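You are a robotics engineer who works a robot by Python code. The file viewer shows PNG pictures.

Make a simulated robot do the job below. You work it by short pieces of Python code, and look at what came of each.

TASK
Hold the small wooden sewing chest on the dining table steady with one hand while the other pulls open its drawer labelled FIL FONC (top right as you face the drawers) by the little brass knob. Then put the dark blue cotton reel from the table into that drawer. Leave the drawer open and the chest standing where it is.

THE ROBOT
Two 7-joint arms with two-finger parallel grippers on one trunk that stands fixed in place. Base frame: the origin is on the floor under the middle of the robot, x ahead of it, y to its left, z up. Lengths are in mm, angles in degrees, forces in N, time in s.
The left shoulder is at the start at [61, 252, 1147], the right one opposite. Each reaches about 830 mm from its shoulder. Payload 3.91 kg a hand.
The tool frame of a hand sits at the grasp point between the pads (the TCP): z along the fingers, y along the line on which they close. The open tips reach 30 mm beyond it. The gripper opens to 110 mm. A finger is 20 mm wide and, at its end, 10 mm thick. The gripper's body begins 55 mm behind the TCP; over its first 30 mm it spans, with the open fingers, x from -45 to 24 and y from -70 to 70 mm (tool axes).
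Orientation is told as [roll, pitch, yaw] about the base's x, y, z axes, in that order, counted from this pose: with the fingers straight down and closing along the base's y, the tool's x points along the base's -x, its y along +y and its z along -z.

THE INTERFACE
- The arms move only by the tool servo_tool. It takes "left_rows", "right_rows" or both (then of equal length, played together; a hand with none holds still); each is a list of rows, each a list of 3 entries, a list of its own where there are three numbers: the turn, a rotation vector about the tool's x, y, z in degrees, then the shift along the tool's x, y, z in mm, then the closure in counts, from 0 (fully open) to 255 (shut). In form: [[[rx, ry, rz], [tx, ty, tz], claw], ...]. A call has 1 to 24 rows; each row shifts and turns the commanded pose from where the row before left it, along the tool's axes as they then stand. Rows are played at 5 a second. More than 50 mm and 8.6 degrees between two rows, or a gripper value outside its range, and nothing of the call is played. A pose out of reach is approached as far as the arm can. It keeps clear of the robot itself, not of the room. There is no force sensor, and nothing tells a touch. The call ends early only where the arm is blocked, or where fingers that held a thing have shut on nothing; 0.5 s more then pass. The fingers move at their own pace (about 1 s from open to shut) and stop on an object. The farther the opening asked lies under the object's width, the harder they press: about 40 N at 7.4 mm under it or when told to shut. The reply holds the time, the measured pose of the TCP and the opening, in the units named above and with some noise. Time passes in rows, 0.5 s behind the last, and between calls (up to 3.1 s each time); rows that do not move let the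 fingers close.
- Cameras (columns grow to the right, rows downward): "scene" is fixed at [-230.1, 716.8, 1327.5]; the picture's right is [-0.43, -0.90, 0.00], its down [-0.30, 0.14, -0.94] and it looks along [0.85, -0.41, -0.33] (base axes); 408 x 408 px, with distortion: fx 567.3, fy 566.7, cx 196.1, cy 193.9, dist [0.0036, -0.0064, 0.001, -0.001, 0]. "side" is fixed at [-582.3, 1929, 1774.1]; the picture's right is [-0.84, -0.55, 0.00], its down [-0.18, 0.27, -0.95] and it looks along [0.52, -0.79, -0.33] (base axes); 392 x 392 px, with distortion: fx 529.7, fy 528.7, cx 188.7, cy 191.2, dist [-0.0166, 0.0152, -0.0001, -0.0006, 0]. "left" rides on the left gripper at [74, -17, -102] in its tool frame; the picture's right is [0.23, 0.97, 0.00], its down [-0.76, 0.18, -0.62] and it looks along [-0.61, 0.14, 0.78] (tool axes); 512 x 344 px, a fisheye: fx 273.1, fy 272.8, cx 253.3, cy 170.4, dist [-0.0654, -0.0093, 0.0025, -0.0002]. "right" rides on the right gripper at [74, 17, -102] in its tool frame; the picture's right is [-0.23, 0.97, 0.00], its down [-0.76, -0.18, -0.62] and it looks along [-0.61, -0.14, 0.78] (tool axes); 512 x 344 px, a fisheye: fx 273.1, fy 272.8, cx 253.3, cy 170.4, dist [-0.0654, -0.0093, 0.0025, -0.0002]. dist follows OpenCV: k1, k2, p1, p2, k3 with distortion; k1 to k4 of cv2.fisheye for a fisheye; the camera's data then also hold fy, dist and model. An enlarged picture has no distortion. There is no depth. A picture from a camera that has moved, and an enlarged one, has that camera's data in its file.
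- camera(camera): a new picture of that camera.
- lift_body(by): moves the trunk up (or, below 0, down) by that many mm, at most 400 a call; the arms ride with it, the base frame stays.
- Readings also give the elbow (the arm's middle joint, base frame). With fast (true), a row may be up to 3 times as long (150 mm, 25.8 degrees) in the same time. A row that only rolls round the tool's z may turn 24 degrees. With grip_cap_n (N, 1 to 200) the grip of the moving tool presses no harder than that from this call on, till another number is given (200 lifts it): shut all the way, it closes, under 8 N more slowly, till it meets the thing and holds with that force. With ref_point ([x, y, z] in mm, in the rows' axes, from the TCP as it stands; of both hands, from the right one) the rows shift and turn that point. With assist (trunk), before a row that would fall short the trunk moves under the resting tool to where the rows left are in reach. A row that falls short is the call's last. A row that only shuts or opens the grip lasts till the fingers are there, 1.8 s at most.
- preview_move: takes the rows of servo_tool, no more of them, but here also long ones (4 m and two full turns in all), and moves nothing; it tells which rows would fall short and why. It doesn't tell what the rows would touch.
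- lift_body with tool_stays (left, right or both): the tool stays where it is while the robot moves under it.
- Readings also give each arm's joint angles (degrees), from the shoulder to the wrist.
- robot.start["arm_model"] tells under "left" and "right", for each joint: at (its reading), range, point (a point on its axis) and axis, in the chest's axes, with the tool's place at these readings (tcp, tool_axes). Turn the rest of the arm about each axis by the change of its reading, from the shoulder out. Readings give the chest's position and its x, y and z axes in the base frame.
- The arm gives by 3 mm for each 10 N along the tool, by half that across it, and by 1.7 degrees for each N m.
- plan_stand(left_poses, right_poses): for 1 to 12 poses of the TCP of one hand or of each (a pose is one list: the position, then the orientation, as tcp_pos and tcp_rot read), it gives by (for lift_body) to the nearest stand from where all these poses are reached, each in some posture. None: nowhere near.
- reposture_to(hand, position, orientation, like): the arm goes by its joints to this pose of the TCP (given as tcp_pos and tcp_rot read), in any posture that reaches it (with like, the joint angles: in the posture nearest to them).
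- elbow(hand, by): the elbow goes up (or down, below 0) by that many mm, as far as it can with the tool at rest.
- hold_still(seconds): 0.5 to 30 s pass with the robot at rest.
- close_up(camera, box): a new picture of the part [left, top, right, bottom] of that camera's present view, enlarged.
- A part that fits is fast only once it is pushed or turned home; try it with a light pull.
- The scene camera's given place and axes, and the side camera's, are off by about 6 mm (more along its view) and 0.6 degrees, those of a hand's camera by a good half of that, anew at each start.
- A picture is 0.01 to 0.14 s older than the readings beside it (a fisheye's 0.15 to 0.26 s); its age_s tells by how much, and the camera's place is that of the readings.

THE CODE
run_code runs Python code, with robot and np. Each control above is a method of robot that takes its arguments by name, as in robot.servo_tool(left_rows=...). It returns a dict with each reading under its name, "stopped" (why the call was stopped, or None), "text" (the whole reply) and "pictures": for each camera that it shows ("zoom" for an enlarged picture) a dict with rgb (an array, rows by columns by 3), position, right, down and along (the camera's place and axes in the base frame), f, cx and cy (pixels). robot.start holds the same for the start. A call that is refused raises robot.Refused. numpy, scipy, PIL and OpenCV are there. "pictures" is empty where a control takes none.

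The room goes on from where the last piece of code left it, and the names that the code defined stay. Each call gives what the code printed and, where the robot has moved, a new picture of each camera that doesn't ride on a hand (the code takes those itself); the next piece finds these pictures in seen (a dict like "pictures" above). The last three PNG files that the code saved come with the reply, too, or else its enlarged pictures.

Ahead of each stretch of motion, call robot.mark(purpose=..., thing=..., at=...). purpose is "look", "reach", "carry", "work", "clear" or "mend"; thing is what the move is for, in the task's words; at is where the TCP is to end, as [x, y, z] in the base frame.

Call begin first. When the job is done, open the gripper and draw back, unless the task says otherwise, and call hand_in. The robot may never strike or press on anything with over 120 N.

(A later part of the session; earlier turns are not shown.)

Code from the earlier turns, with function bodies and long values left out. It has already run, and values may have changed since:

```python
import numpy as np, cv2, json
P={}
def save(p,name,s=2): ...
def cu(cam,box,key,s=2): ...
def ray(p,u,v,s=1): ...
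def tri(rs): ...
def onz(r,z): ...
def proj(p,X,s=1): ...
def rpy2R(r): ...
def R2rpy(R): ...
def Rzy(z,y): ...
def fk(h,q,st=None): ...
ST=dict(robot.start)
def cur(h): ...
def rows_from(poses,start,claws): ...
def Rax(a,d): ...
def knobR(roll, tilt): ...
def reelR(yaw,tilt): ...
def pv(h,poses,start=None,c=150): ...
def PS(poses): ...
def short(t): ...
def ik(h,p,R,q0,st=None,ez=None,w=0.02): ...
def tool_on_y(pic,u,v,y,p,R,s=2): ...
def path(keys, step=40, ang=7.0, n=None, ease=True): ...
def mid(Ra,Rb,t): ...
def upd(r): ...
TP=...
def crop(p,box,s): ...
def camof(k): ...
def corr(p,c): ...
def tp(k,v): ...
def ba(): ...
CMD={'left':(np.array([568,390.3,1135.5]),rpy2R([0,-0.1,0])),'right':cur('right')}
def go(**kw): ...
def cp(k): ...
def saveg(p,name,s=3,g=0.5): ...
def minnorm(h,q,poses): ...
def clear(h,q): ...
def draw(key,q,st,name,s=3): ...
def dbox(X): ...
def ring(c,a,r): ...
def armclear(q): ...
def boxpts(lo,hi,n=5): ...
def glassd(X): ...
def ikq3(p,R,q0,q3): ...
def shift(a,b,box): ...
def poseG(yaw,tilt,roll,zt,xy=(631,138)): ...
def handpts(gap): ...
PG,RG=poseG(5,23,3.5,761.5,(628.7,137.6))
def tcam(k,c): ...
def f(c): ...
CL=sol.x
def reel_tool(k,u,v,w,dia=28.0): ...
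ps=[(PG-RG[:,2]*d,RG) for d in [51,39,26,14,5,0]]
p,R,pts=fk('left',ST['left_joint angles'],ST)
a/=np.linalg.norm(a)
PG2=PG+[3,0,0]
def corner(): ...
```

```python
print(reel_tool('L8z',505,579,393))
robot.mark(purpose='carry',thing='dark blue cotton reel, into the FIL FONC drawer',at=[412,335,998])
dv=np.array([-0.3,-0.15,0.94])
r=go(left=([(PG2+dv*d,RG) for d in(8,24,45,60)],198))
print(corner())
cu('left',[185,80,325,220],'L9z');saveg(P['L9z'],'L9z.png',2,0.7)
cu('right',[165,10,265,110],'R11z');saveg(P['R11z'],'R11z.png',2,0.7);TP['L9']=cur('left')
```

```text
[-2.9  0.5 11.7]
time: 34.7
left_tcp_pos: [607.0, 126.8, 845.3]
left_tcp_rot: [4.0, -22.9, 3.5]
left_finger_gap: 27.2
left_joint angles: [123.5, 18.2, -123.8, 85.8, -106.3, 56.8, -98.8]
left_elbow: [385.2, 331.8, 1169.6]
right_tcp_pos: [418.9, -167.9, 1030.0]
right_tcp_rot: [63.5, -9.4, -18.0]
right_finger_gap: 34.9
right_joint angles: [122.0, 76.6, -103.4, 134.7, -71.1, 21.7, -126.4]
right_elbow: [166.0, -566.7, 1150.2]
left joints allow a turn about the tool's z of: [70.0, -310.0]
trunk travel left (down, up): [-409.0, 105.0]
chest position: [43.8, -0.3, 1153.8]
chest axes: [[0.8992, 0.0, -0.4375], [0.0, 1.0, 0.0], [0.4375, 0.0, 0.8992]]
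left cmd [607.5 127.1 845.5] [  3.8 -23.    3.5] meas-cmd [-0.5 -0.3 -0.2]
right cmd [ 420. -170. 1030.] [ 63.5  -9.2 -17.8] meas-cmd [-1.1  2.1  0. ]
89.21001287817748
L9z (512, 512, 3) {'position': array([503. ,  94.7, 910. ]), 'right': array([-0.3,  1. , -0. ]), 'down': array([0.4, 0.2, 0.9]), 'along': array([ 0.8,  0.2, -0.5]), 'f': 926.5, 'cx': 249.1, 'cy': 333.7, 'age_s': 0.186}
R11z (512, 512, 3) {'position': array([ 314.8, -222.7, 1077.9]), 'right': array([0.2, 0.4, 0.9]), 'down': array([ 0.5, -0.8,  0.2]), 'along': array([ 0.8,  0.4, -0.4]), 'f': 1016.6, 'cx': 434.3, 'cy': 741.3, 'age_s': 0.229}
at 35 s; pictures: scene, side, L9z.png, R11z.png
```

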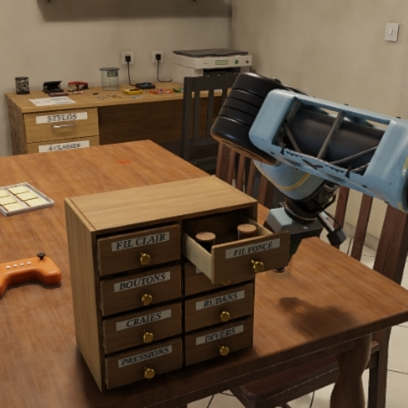

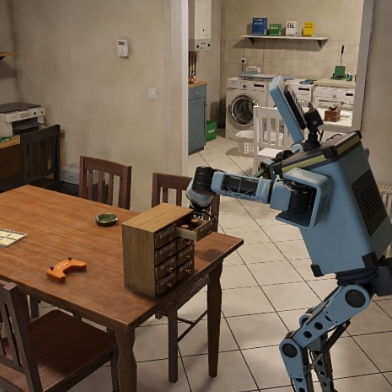

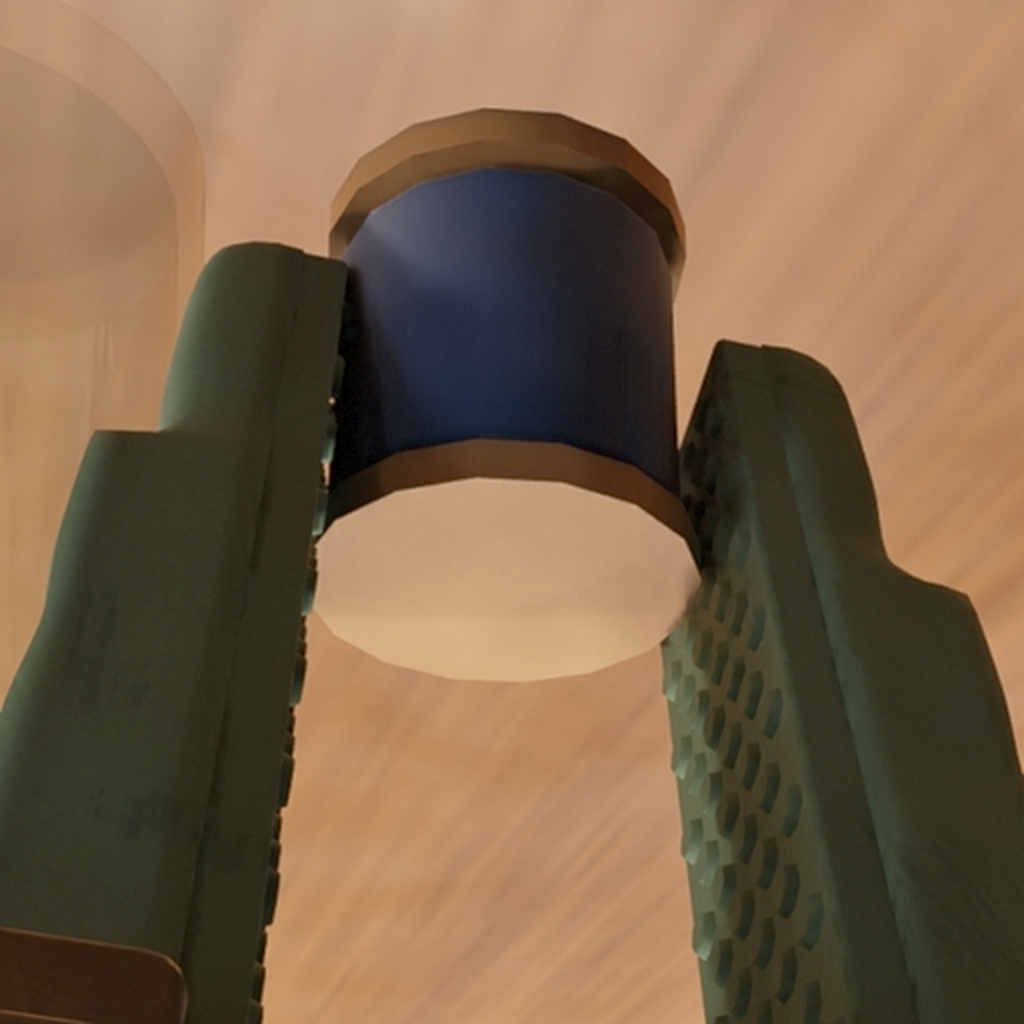

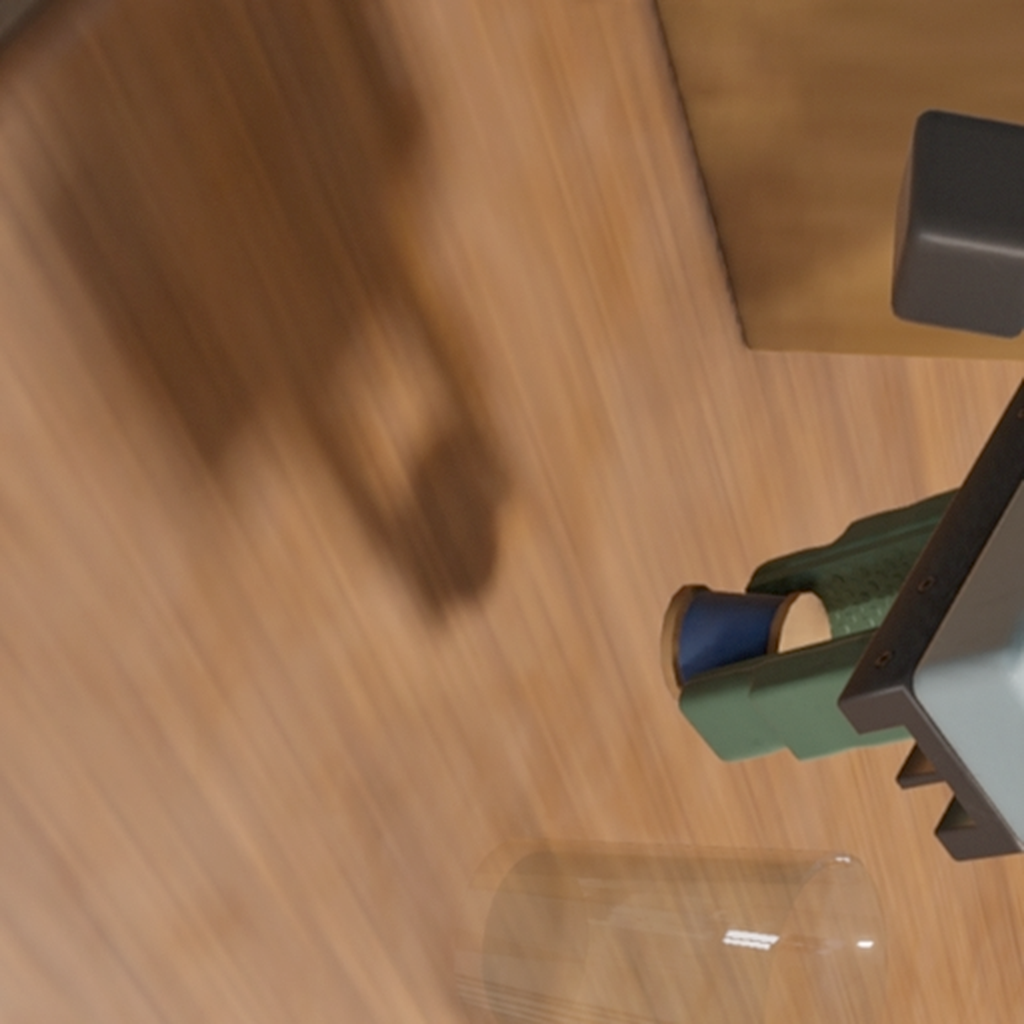

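```python
t0=onz(ray(cp('s12'),524,853,3),783.0)
for h in(30,31,32): print(h,max(proj(cp('s12'),t0+[14*np.cos(t),14*np.sin(t),-h],3)[1] for t in np.linspace(0,6.28,60)),'obs 1156')
RT=np.array([-2.9,0.3,11.7]);RD=reelR(0,22.5);PD=np.array([419,335,989.2])-RD@RT;print(PD)
ps=path([CMD['left'],(np.array([572,128,960.]),mid(RG,RD,.3)),(np.array([520,160,1060.]),mid(RG,RD,.6)),(np.array([450,255,1092.]),RD),(PD+[0,-8,80],RD),(PD+[0,0,62],RD)],n=19)
HR=np.vstack([handpts(27)]+[ring(RT+np.array([np.sin(np.radians(23)),0,np.cos(np.radians(23))])*h,np.array([np.sin(np.radians(23)),0,np.cos(np.radians(23))]),14) for h in(0,32)])
qs=minnorm('left',ST['left_joint angles'],ps)
print([(round(dbox(p+HR@R.T)),round(armclear(q))) for (p,R),q in zip(ps,qs)],qs[-1])
t=pv('left',ps+[(PD+[0,0,30],RD),(PD,RD),(PD+[0,0,100],RD)],CMD['left'],198)['text'];print(t)
assert 'every row' in t and min(dbox(p+HR@R.T) for p,R in ps)>10
r=go(left=(ps,198));TP['L10']=cur('left')
P['L10']=robot.camera(camera='left')['pictures']['left'];saveg(P['L10'],'L10.png',2,0.7)
cu('side',[165,190,225,250],'d12');saveg(P['d12'],'d12.png',3,0.7)
cu('scene',[178,160,298,280],'s21');saveg(P['s21'],'s21.png',3,0.7)
```

```text
30 1144.0961123933907 obs 1156
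31 1151.7963208949684 obs 1156
32 1159.4920396163718 obs 1156
[411.8 334.7 998.9]
[(85, 32), (84, 48), (84, 65), (83, 82), (83, 100), (83, 119), (83, 138), (88, 157), (88, 174), (80, 186), (68, 194), (54, 199), (42, 203), (35, 205), (36, 203), (41, 201), (36, 196), (27, 188), (13, 177)] [ 160.5   77.2 -118.6  134.5  -91.6   81.6 -123.8]
every row is in reach
time: 38.9
left_tcp_pos: [411.0, 334.3, 1059.2]
left_tcp_rot: [0.4, -22.4, 0.1]
left_finger_gap: 27.2
left_joint angles: [146.1, 78.3, -103.7, 135.0, -93.3, 84.9, -123.3]
left_elbow: [145.0, 572.9, 1189.7]
right_tcp_pos: [419.1, -167.9, 1030.0]
right_tcp_rot: [63.5, -9.4, -18.0]
right_finger_gap: 34.9
right_joint angles: [121.6, 76.5, -103.5, 134.5, -71.1, 21.5, -126.7]
right_elbow: [168.4, -572.4, 1149.8]
left joints allow a turn about the tool's z of: [40.0, -290.0]
trunk travel left (down, up): [-409.0, 105.0]
chest position: [43.9, -1.0, 1155.2]
chest axes: [[0.9004, 0.0, -0.4351], [-0.0001, 1.0, 0.0], [0.4351, 0.0, 0.9004]]
left cmd [ 411.8  334.7 1060.9] [  0.  -22.5   0. ] meas-cmd [-0.8 -0.4 -1.7]
right cmd [ 420. -170. 1030.] [ 63.5  -9.2 -17.8] meas-cmd [-0.9  2.1  0. ]
d12 (392, 392, 3) {'position': array([-582.3, 1929. , 1774.1]), 'right': array([-0.8, -0.5,  0. ]), 'down': array([-0.2,  0.3, -0.9]), 'along': array([ 0.5, -0.8, -0.3]), 'f': 3454.3, 'cx': 154.5, 'cy': 7.6, 'age_s': 0.022}
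s21 (408, 408, 3) {'position': array([-230.1,  716.8, 1327.5]), 'right': array([-0.4, -0.9,  0. ]), 'down': array([-0.3,  0.1, -0.9]), 'along': array([ 0.9, -0.4, -0.3]), 'f': 1926.9, 'cx': 61.6, 'cy': 115.3, 'age_s': 0.019}
at 39 s; pictures: scene, side, L10.png, d12.png, s21.png
```

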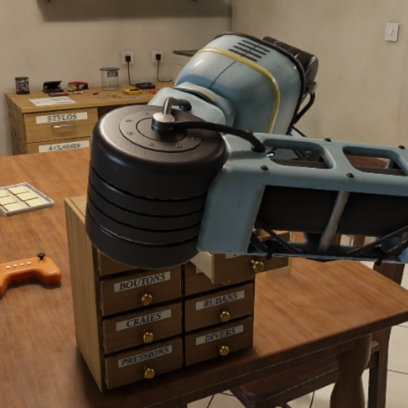

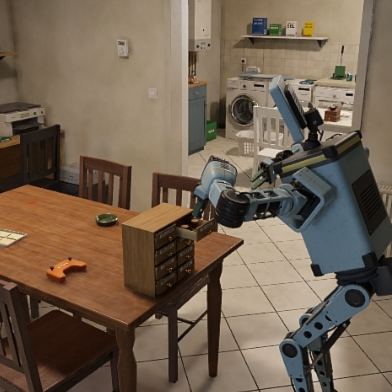

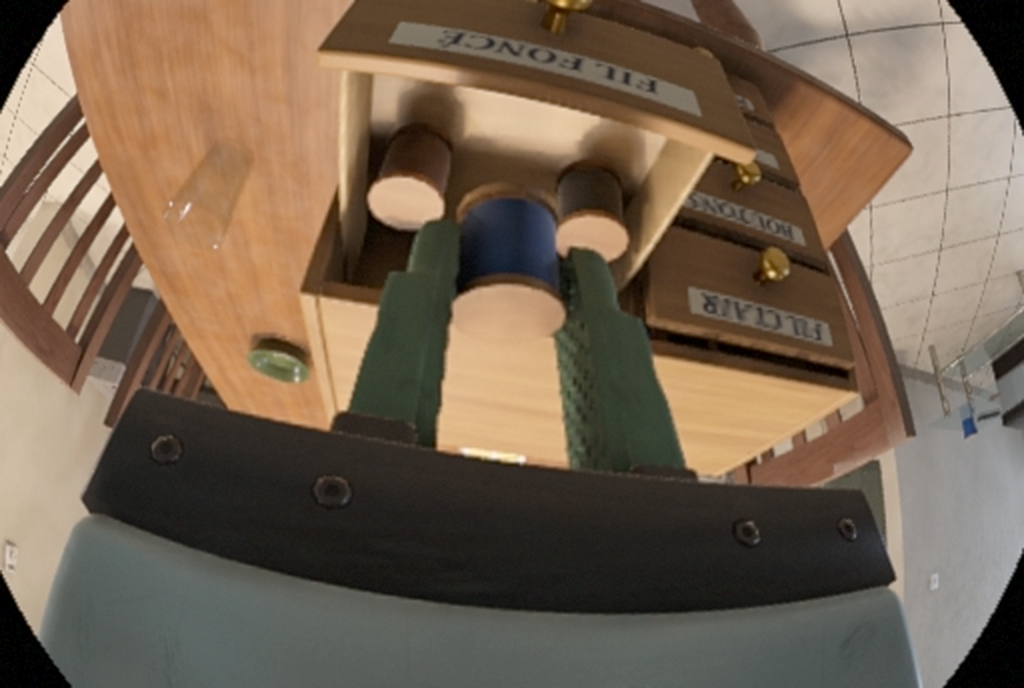

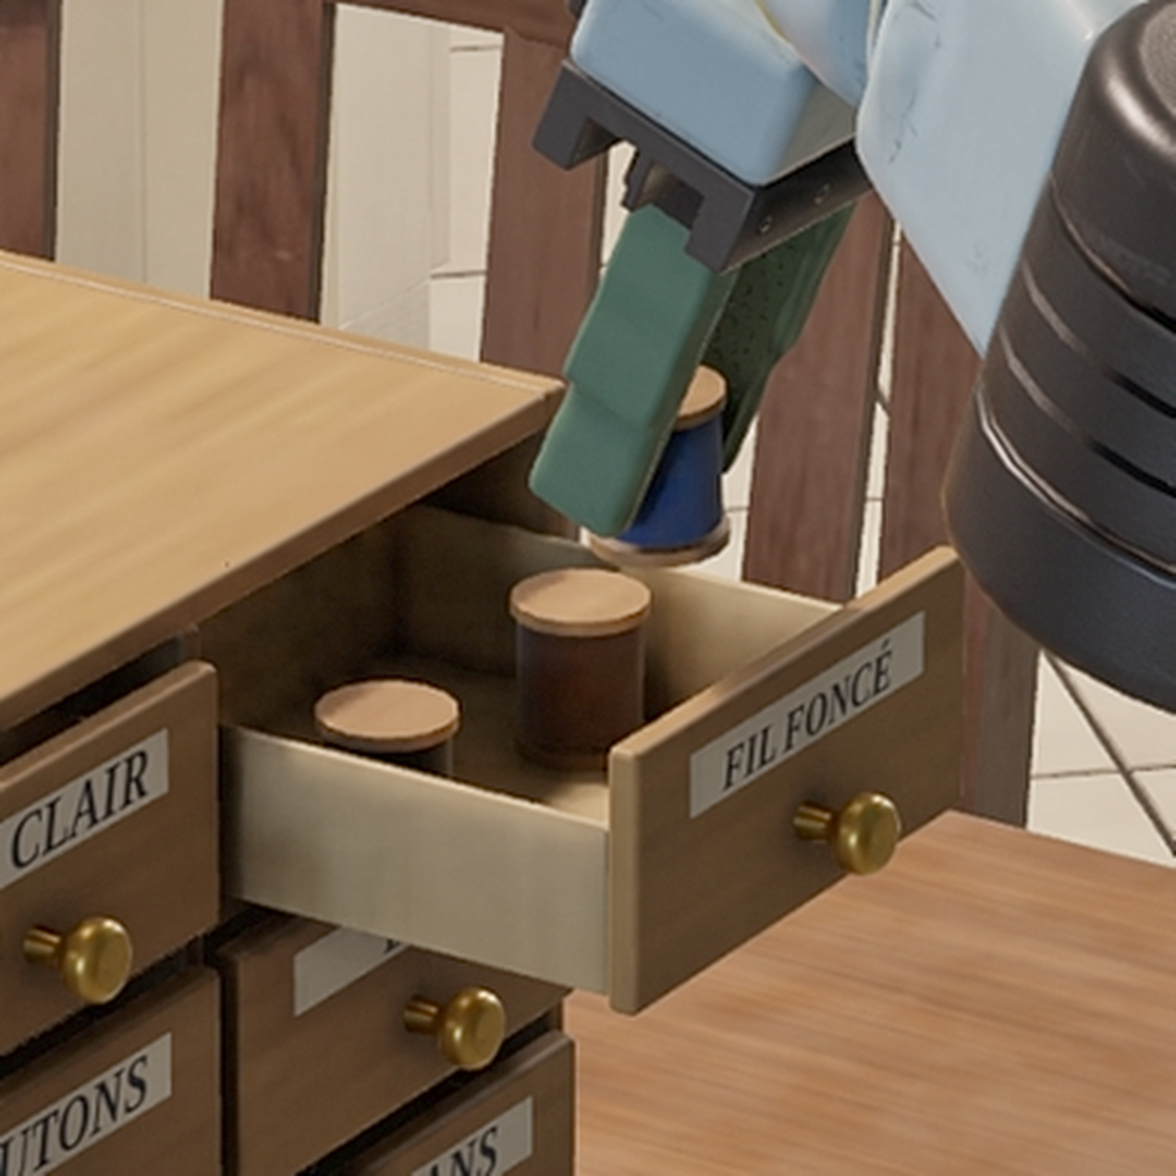

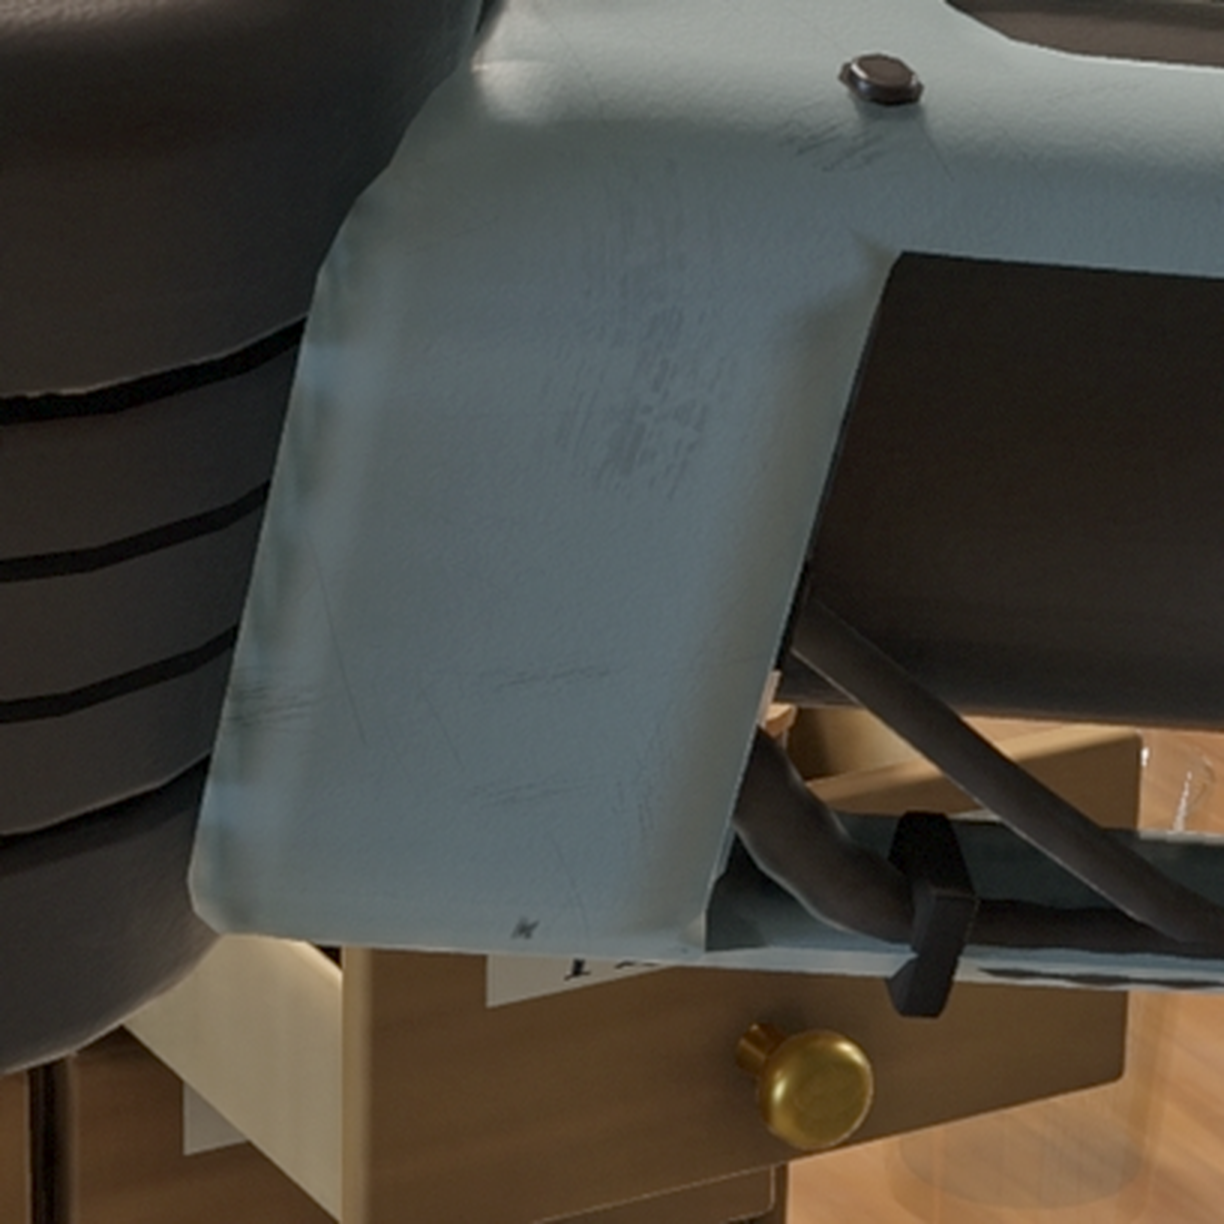

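```python
cu('left',[170,5,360,180],'L10z');saveg(P['L10z'],'L10z.png',2,0.7)
ax=np.array([np.sin(np.radians(23)),0,np.cos(np.radians(23))])
for h in(0,31.6):
    c=np.array([proj(cp('d12'),tp('L10',x),3) for x in ring(RT+ax*h,ax,14)]);print(h,c.min(0),c.max(0))
def tray(k,t,u,v,s=2):
    o,d=ray(tcam(k,CL),u,v,s);return tp(t,o),TP[t][1]@d
print(onz(tray('L10','L10',406,202),989.2),onz(tray('L10','L10',387,43),999.5),onz(tray('L10','L10',702,116),999.5))
```

```text
L10z (512, 512, 3) {'position': array([ 304.5,  315.6, 1125. ]), 'right': array([-0.2,  1. , -0.1]), 'down': array([0.5, 0.2, 0.9]), 'along': array([ 0.9,  0.1, -0.5]), 'f': 577.4, 'cx': 219.8, 'cy': 471.5, 'age_s': 0.177}
0 [576.9 380.6] [721. 431.]
31.6 [576.9 532.3] [720.3 584.4]
[451.3 300.5 989.2] [379.8 291.3 999.5] [379.2 376.2 999.5]
at 39 s; pictures: L10z.png
```

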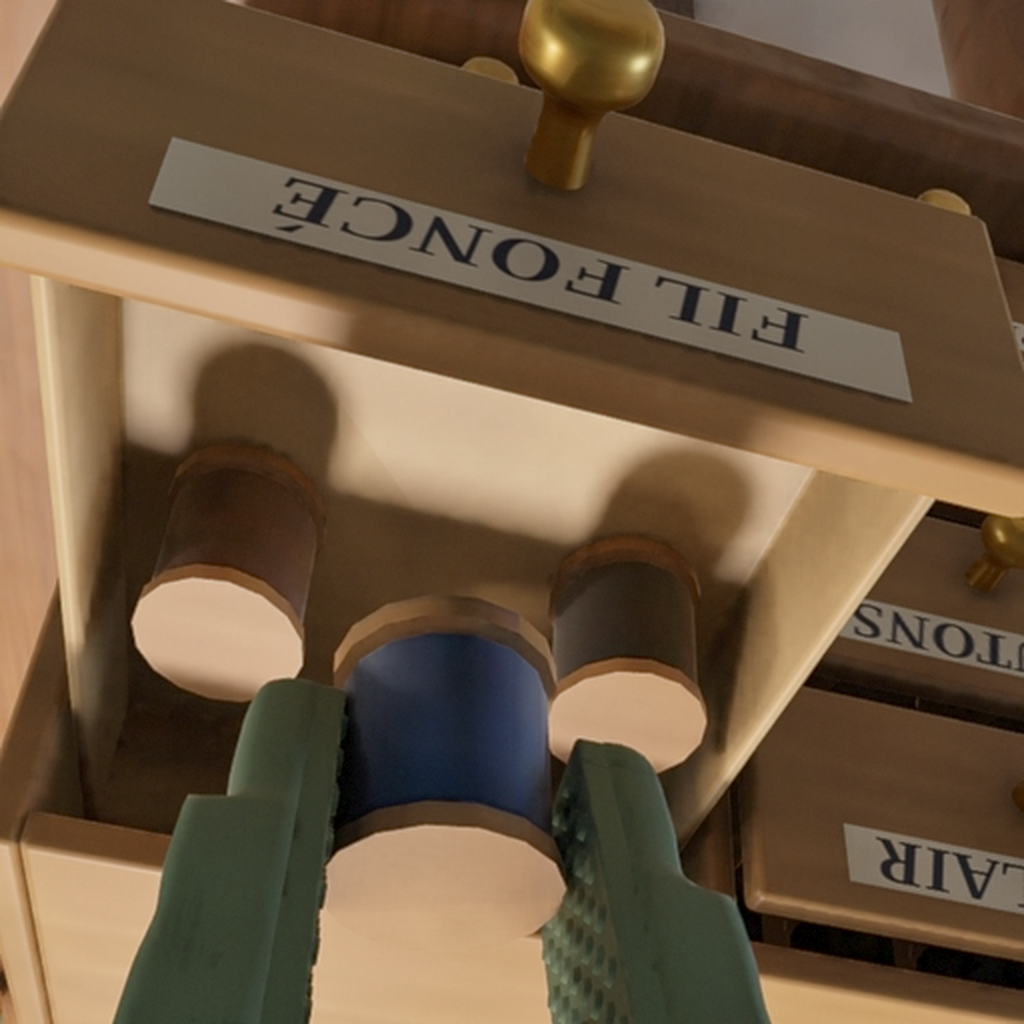

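```python
for a in[(218,638,172),(628,722,157)]: print(tp('L10',reel_tool('L10z',*a)),onz(tray('L10z','L10',*a[:2]),986.4))
print(reel_tool('L10z',445,886,243))
PD2=np.array([411.3,335,997.7])
r=go(left=([(PD2+[0,0,d],RD) for d in(56,43,29,17,8,3,0)],198));TP['L11']=cur('left')
cu('left',[160,60,360,230],'L11z');saveg(P['L11z'],'L11z.png',2,0.6)
cu('side',[175,210,215,250],'d13');saveg(P['d13'],'d13.png',3,0.6)
```

```text
[453.8 300.4 987.2] [454.7 300.3 986.4]
[459.2 372.6 982.1] [454.5 370.8 986.4]
[-3.3  0.8 12.7]
time: 40.6
left_tcp_pos: [410.9, 335.0, 998.1]
left_tcp_rot: [0.4, -22.4, 0.1]
left_finger_gap: 27.2
left_joint angles: [137.6, 79.7, -107.6, 137.2, -103.7, 78.2, -120.9]
left_elbow: [147.4, 573.1, 1171.9]
right_tcp_pos: [419.1, -168.0, 1030.0]
right_tcp_rot: [63.5, -9.4, -18.0]
right_finger_gap: 34.9
right_joint angles: [121.6, 76.5, -103.5, 134.5, -71.1, 21.5, -126.7]
right_elbow: [168.4, -572.4, 1149.8]
left joints allow a turn about the tool's z of: [50.0, -290.0]
trunk travel left (down, up): [-409.0, 105.0]
chest position: [43.9, -1.0, 1155.2]
chest axes: [[0.9004, 0.0, -0.4351], [0.0, 1.0, 0.0], [0.4351, 0.0, 0.9004]]
left cmd [411.3 335.  997.7] [  0.  -22.5   0. ] meas-cmd [-0.4  0.   0.4]
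right cmd [ 420. -170. 1030.] [ 63.5  -9.2 -17.8] meas-cmd [-0.9  2.   0. ]
L11z (512, 512, 3) {'position': array([ 304.8,  316.3, 1063.7]), 'right': array([-0.2,  1. , -0.1]), 'down': array([0.5, 0.2, 0.9]), 'along': array([ 0.9,  0.1, -0.5]), 'f': 611.2, 'cx': 236.4, 'cy': 325.8, 'age_s': 0.174}
d13 (392, 392, 3) {'position': array([-582.3, 1929. , 1774.1]), 'right': array([-0.8, -0.5,  0. ]), 'down': array([-0.2,  0.3, -0.9]), 'along': array([ 0.5, -0.8, -0.3]), 'f': 5181.4, 'cx': 134.3, 'cy': -184.5, 'age_s': 0.052}
at 41 s; pictures: scene, side, L11z.png, d13.png
```

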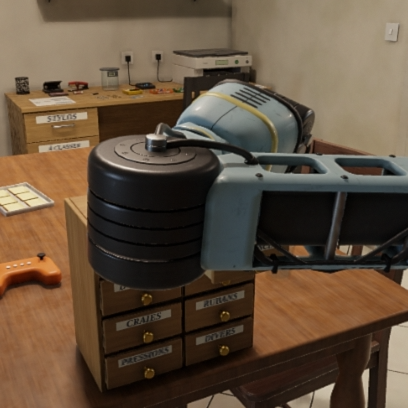

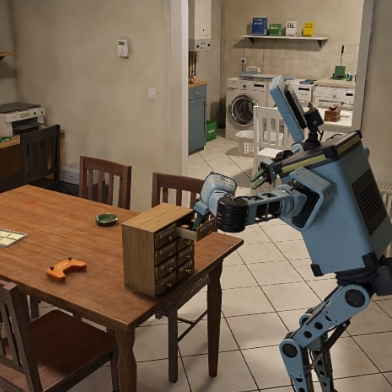

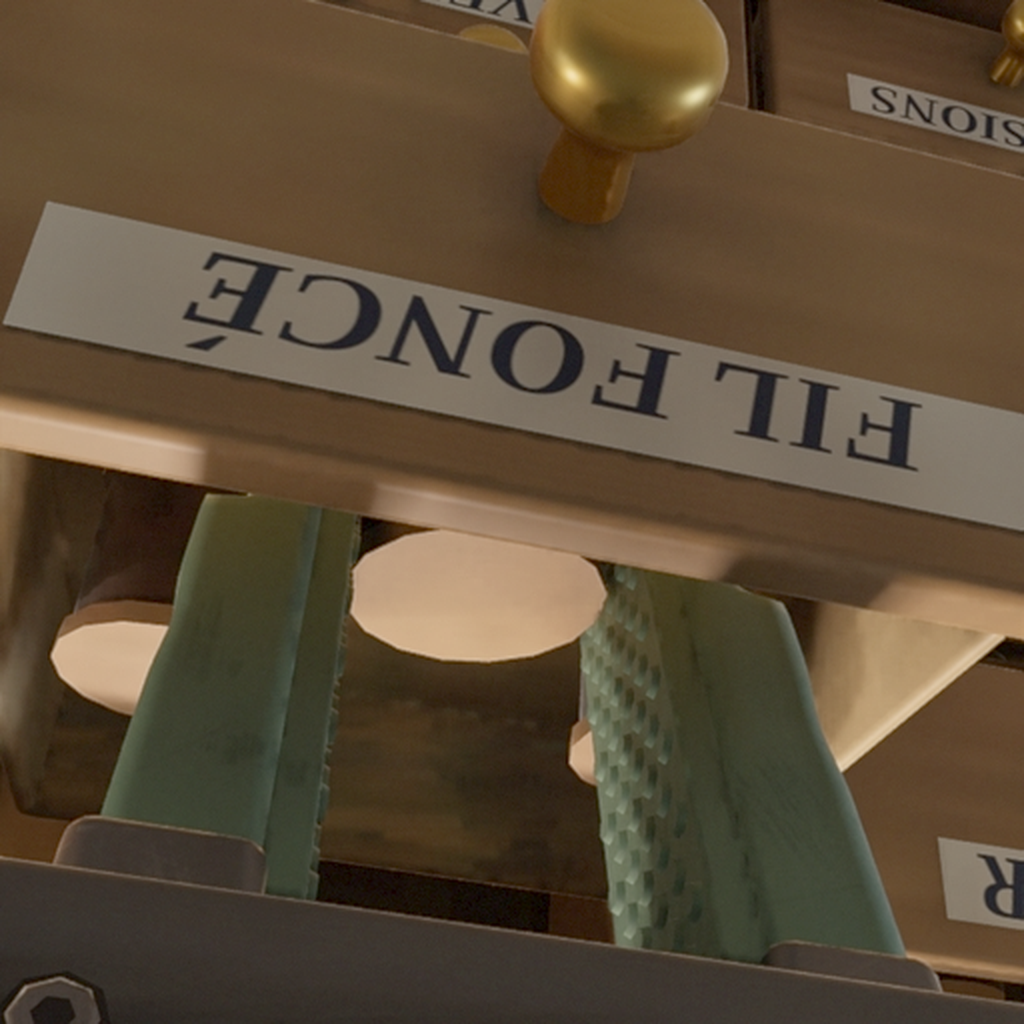

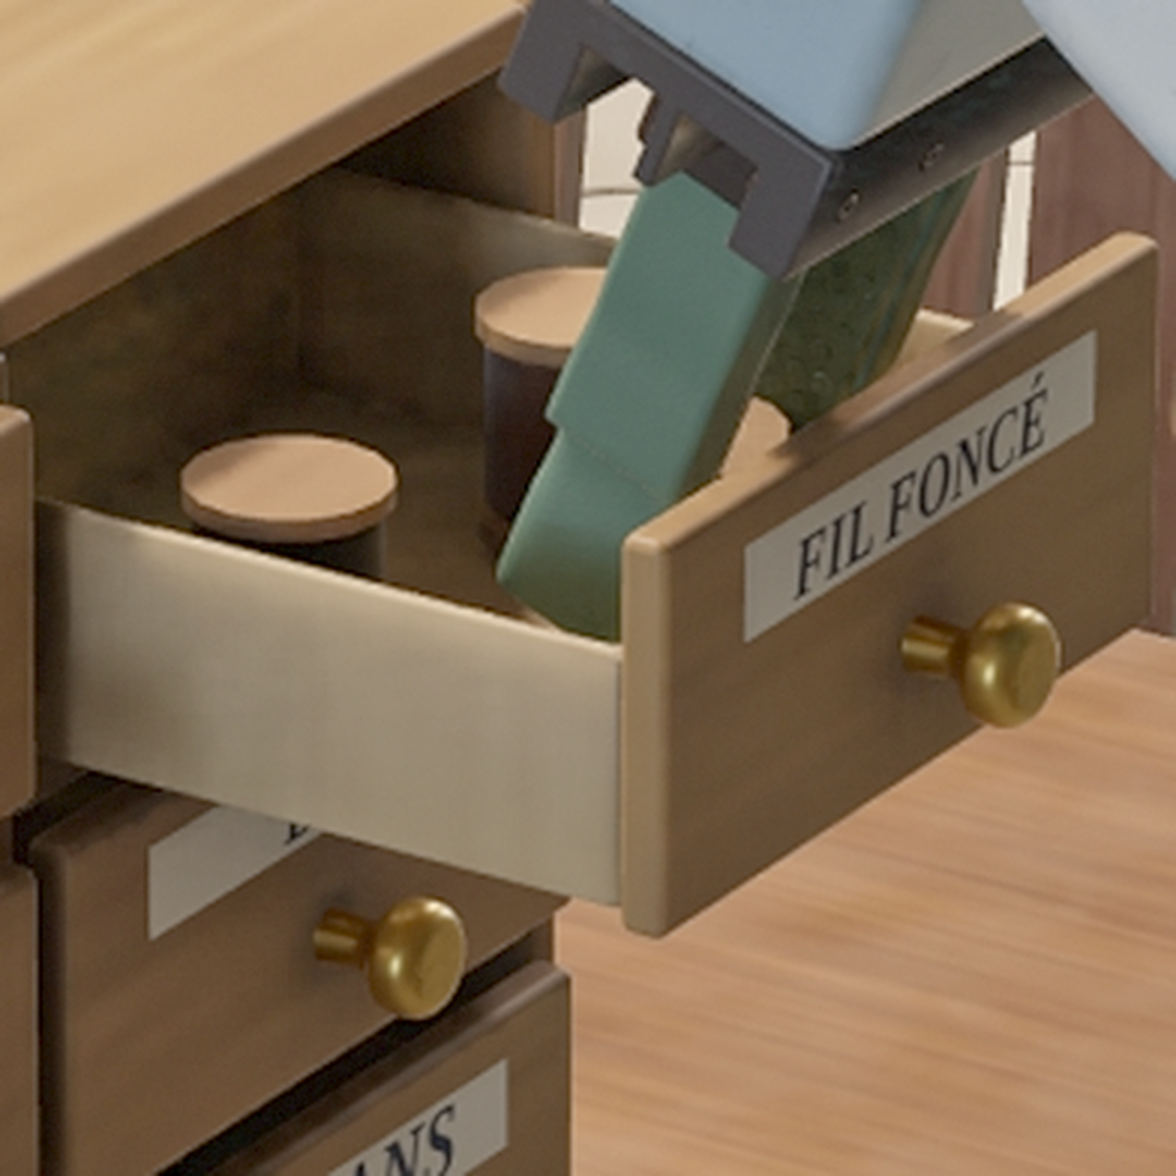

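```python
PD3=PD2-[0,0,1.8];END=np.array([398,335,1135.])
robot.mark(purpose='clear',thing='dark blue cotton reel, set down in the FIL FONC drawer',at=[float(x) for x in END])
ps=[(PD3,RD),(PD3,RD)]+[(PD3+(END-PD3)*t,RD) for t in(0.06,0.2,0.4,0.65,0.87,1)]
r=go(left=(ps,[198]+[165]*7));TP['L12']=cur('left')
P['L12']=robot.camera(camera='left')['pictures']['left'];saveg(P['L12'],'L12.png',2,0.7)
cu('side',[155,195,225,265],'d14');saveg(P['d14'],'d14.png',3,0.6)
cu('side',[110,195,220,305],'d15',2)
print('chest shift px',shift('d1','d15',(30,190,240,370)))
```

```text
time: 42.8
left_tcp_pos: [397.9, 334.3, 1135.2]
left_tcp_rot: [0.1, -22.3, 0.1]
left_finger_gap: 39.0
left_joint angles: [153.7, 76.2, -96.5, 130.7, -81.6, 94.1, -125.2]
left_elbow: [151.4, 566.7, 1210.1]
right_tcp_pos: [419.0, -168.1, 1030.0]
right_tcp_rot: [63.5, -9.4, -18.0]
right_finger_gap: 34.9
right_joint angles: [121.8, 76.6, -103.4, 134.6, -71.1, 21.6, -126.6]
right_elbow: [168.1, -571.9, 1149.8]
left joints allow a turn about the tool's z of: [40.0, -290.0]
trunk travel left (down, up): [-409.0, 105.0]
chest position: [43.5, -0.1, 1155.5]
chest axes: [[0.8999, 0.0001, -0.4361], [0.0, 1.0, 0.0001], [0.4361, -0.0001, 0.8999]]
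left cmd [ 398.  335. 1135.] [  0.  -22.5   0. ] meas-cmd [-0.1 -0.7  0.2]
right cmd [ 420. -170. 1030.] [ 63.5  -9.2 -17.8] meas-cmd [-1.   1.9  0. ]
d14 (392, 392, 3) {'position': array([-582.3, 1929. , 1774.1]), 'right': array([-0.8, -0.5,  0. ]), 'down': array([-0.2,  0.3, -0.9]), 'along': array([ 0.5, -0.8, -0.3]), 'f': 2959.0, 'cx': 188.6, 'cy': -21.4, 'age_s': 0.047}
d15 (392, 392, 3) {'position': array([-582.3, 1929. , 1774.1]), 'right': array([-0.8, -0.5,  0. ]), 'down': array([-0.2,  0.3, -0.9]), 'along': array([ 0.5, -0.8, -0.3]), 'f': 1882.0, 'cx': 280.0, 'cy': -13.6, 'age_s': 0.047}
chest shift px (0.999, [0.024000000208616257, -0.0020000000949949026])
at 43 s; pictures: scene, side, L12.png, d14.png, d15.png
```

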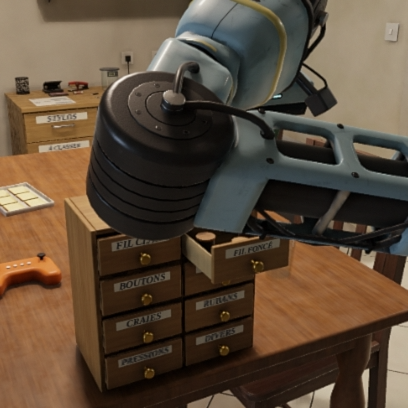

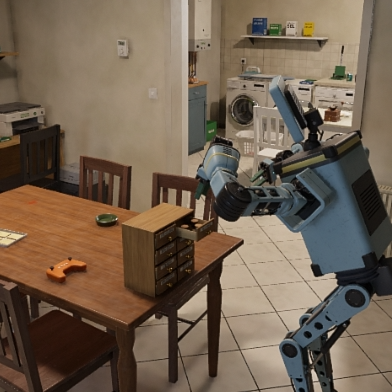

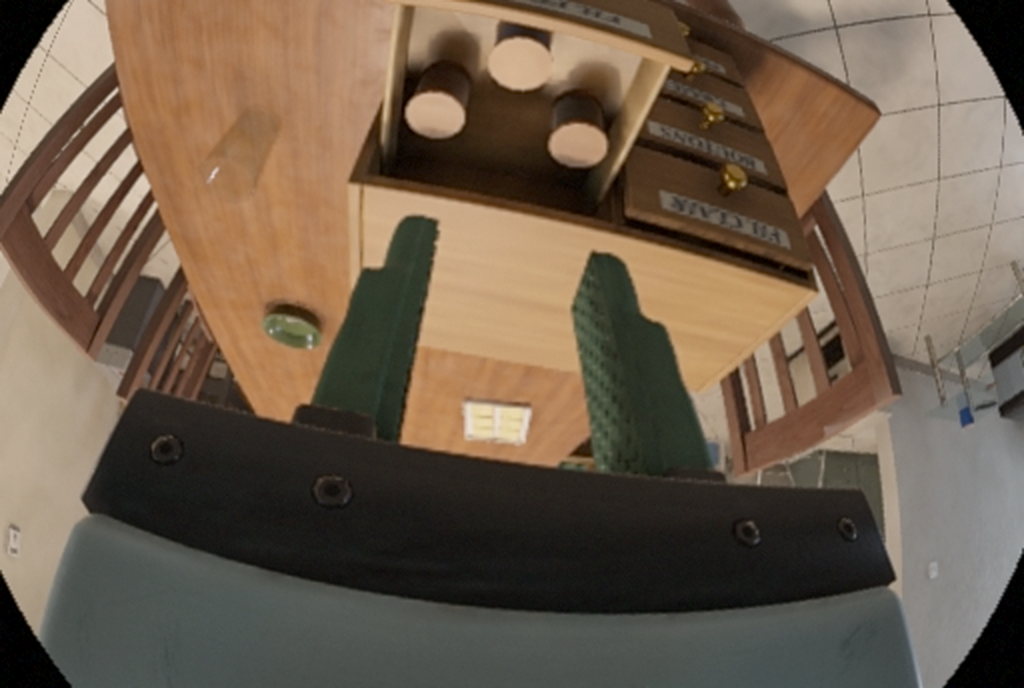

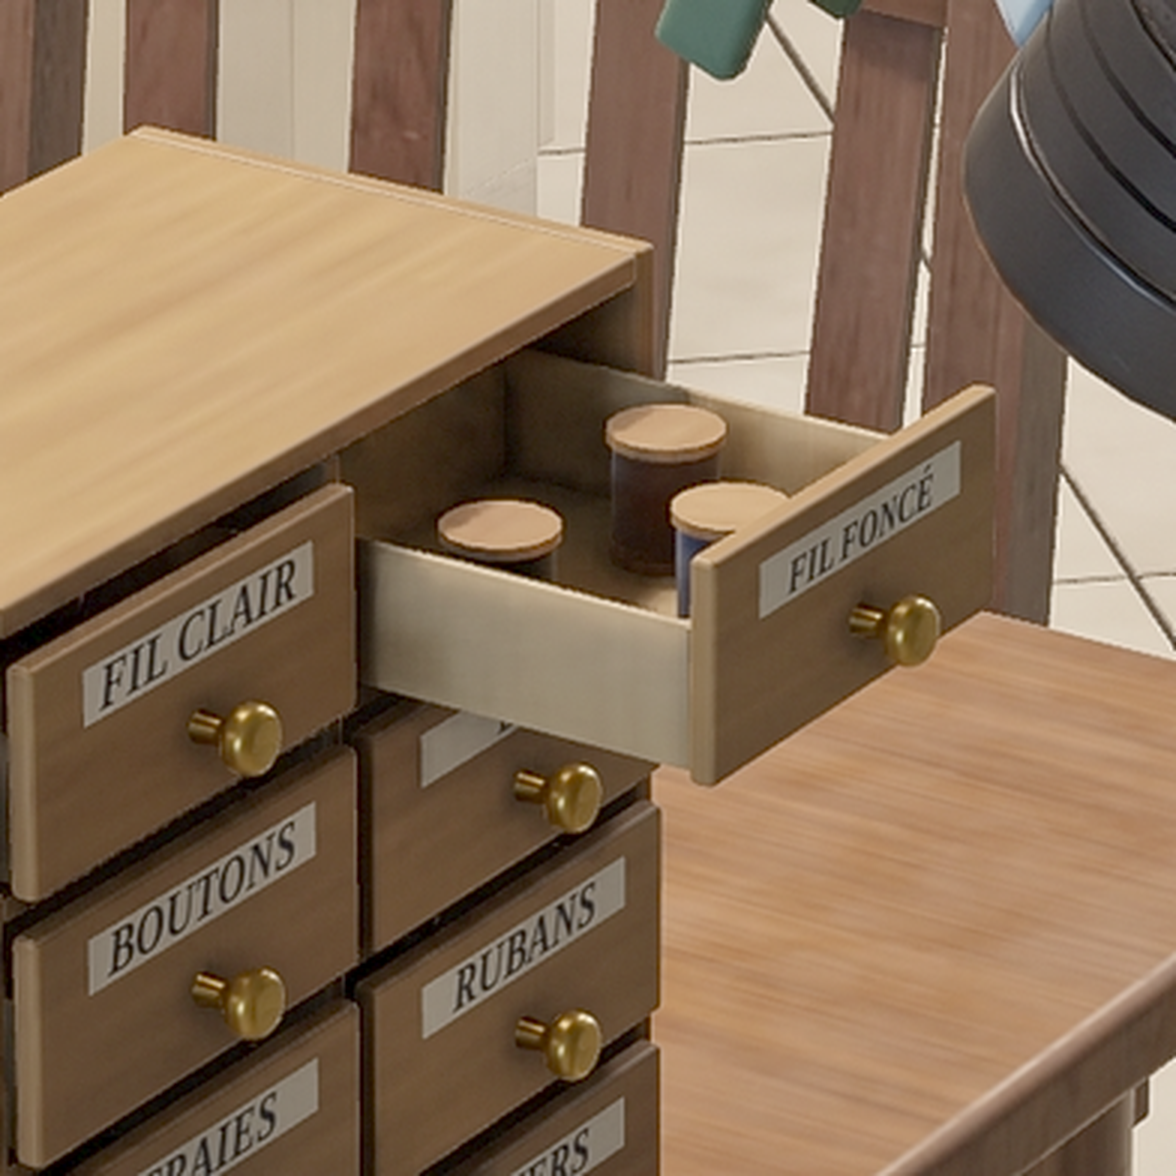

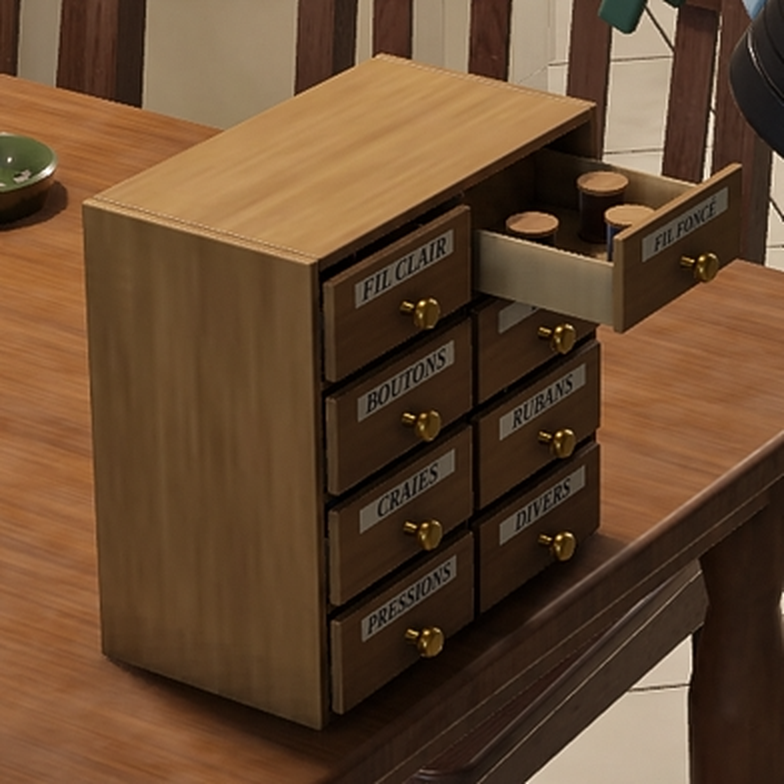

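Request:
hand_in()

```text
Handed in.
```

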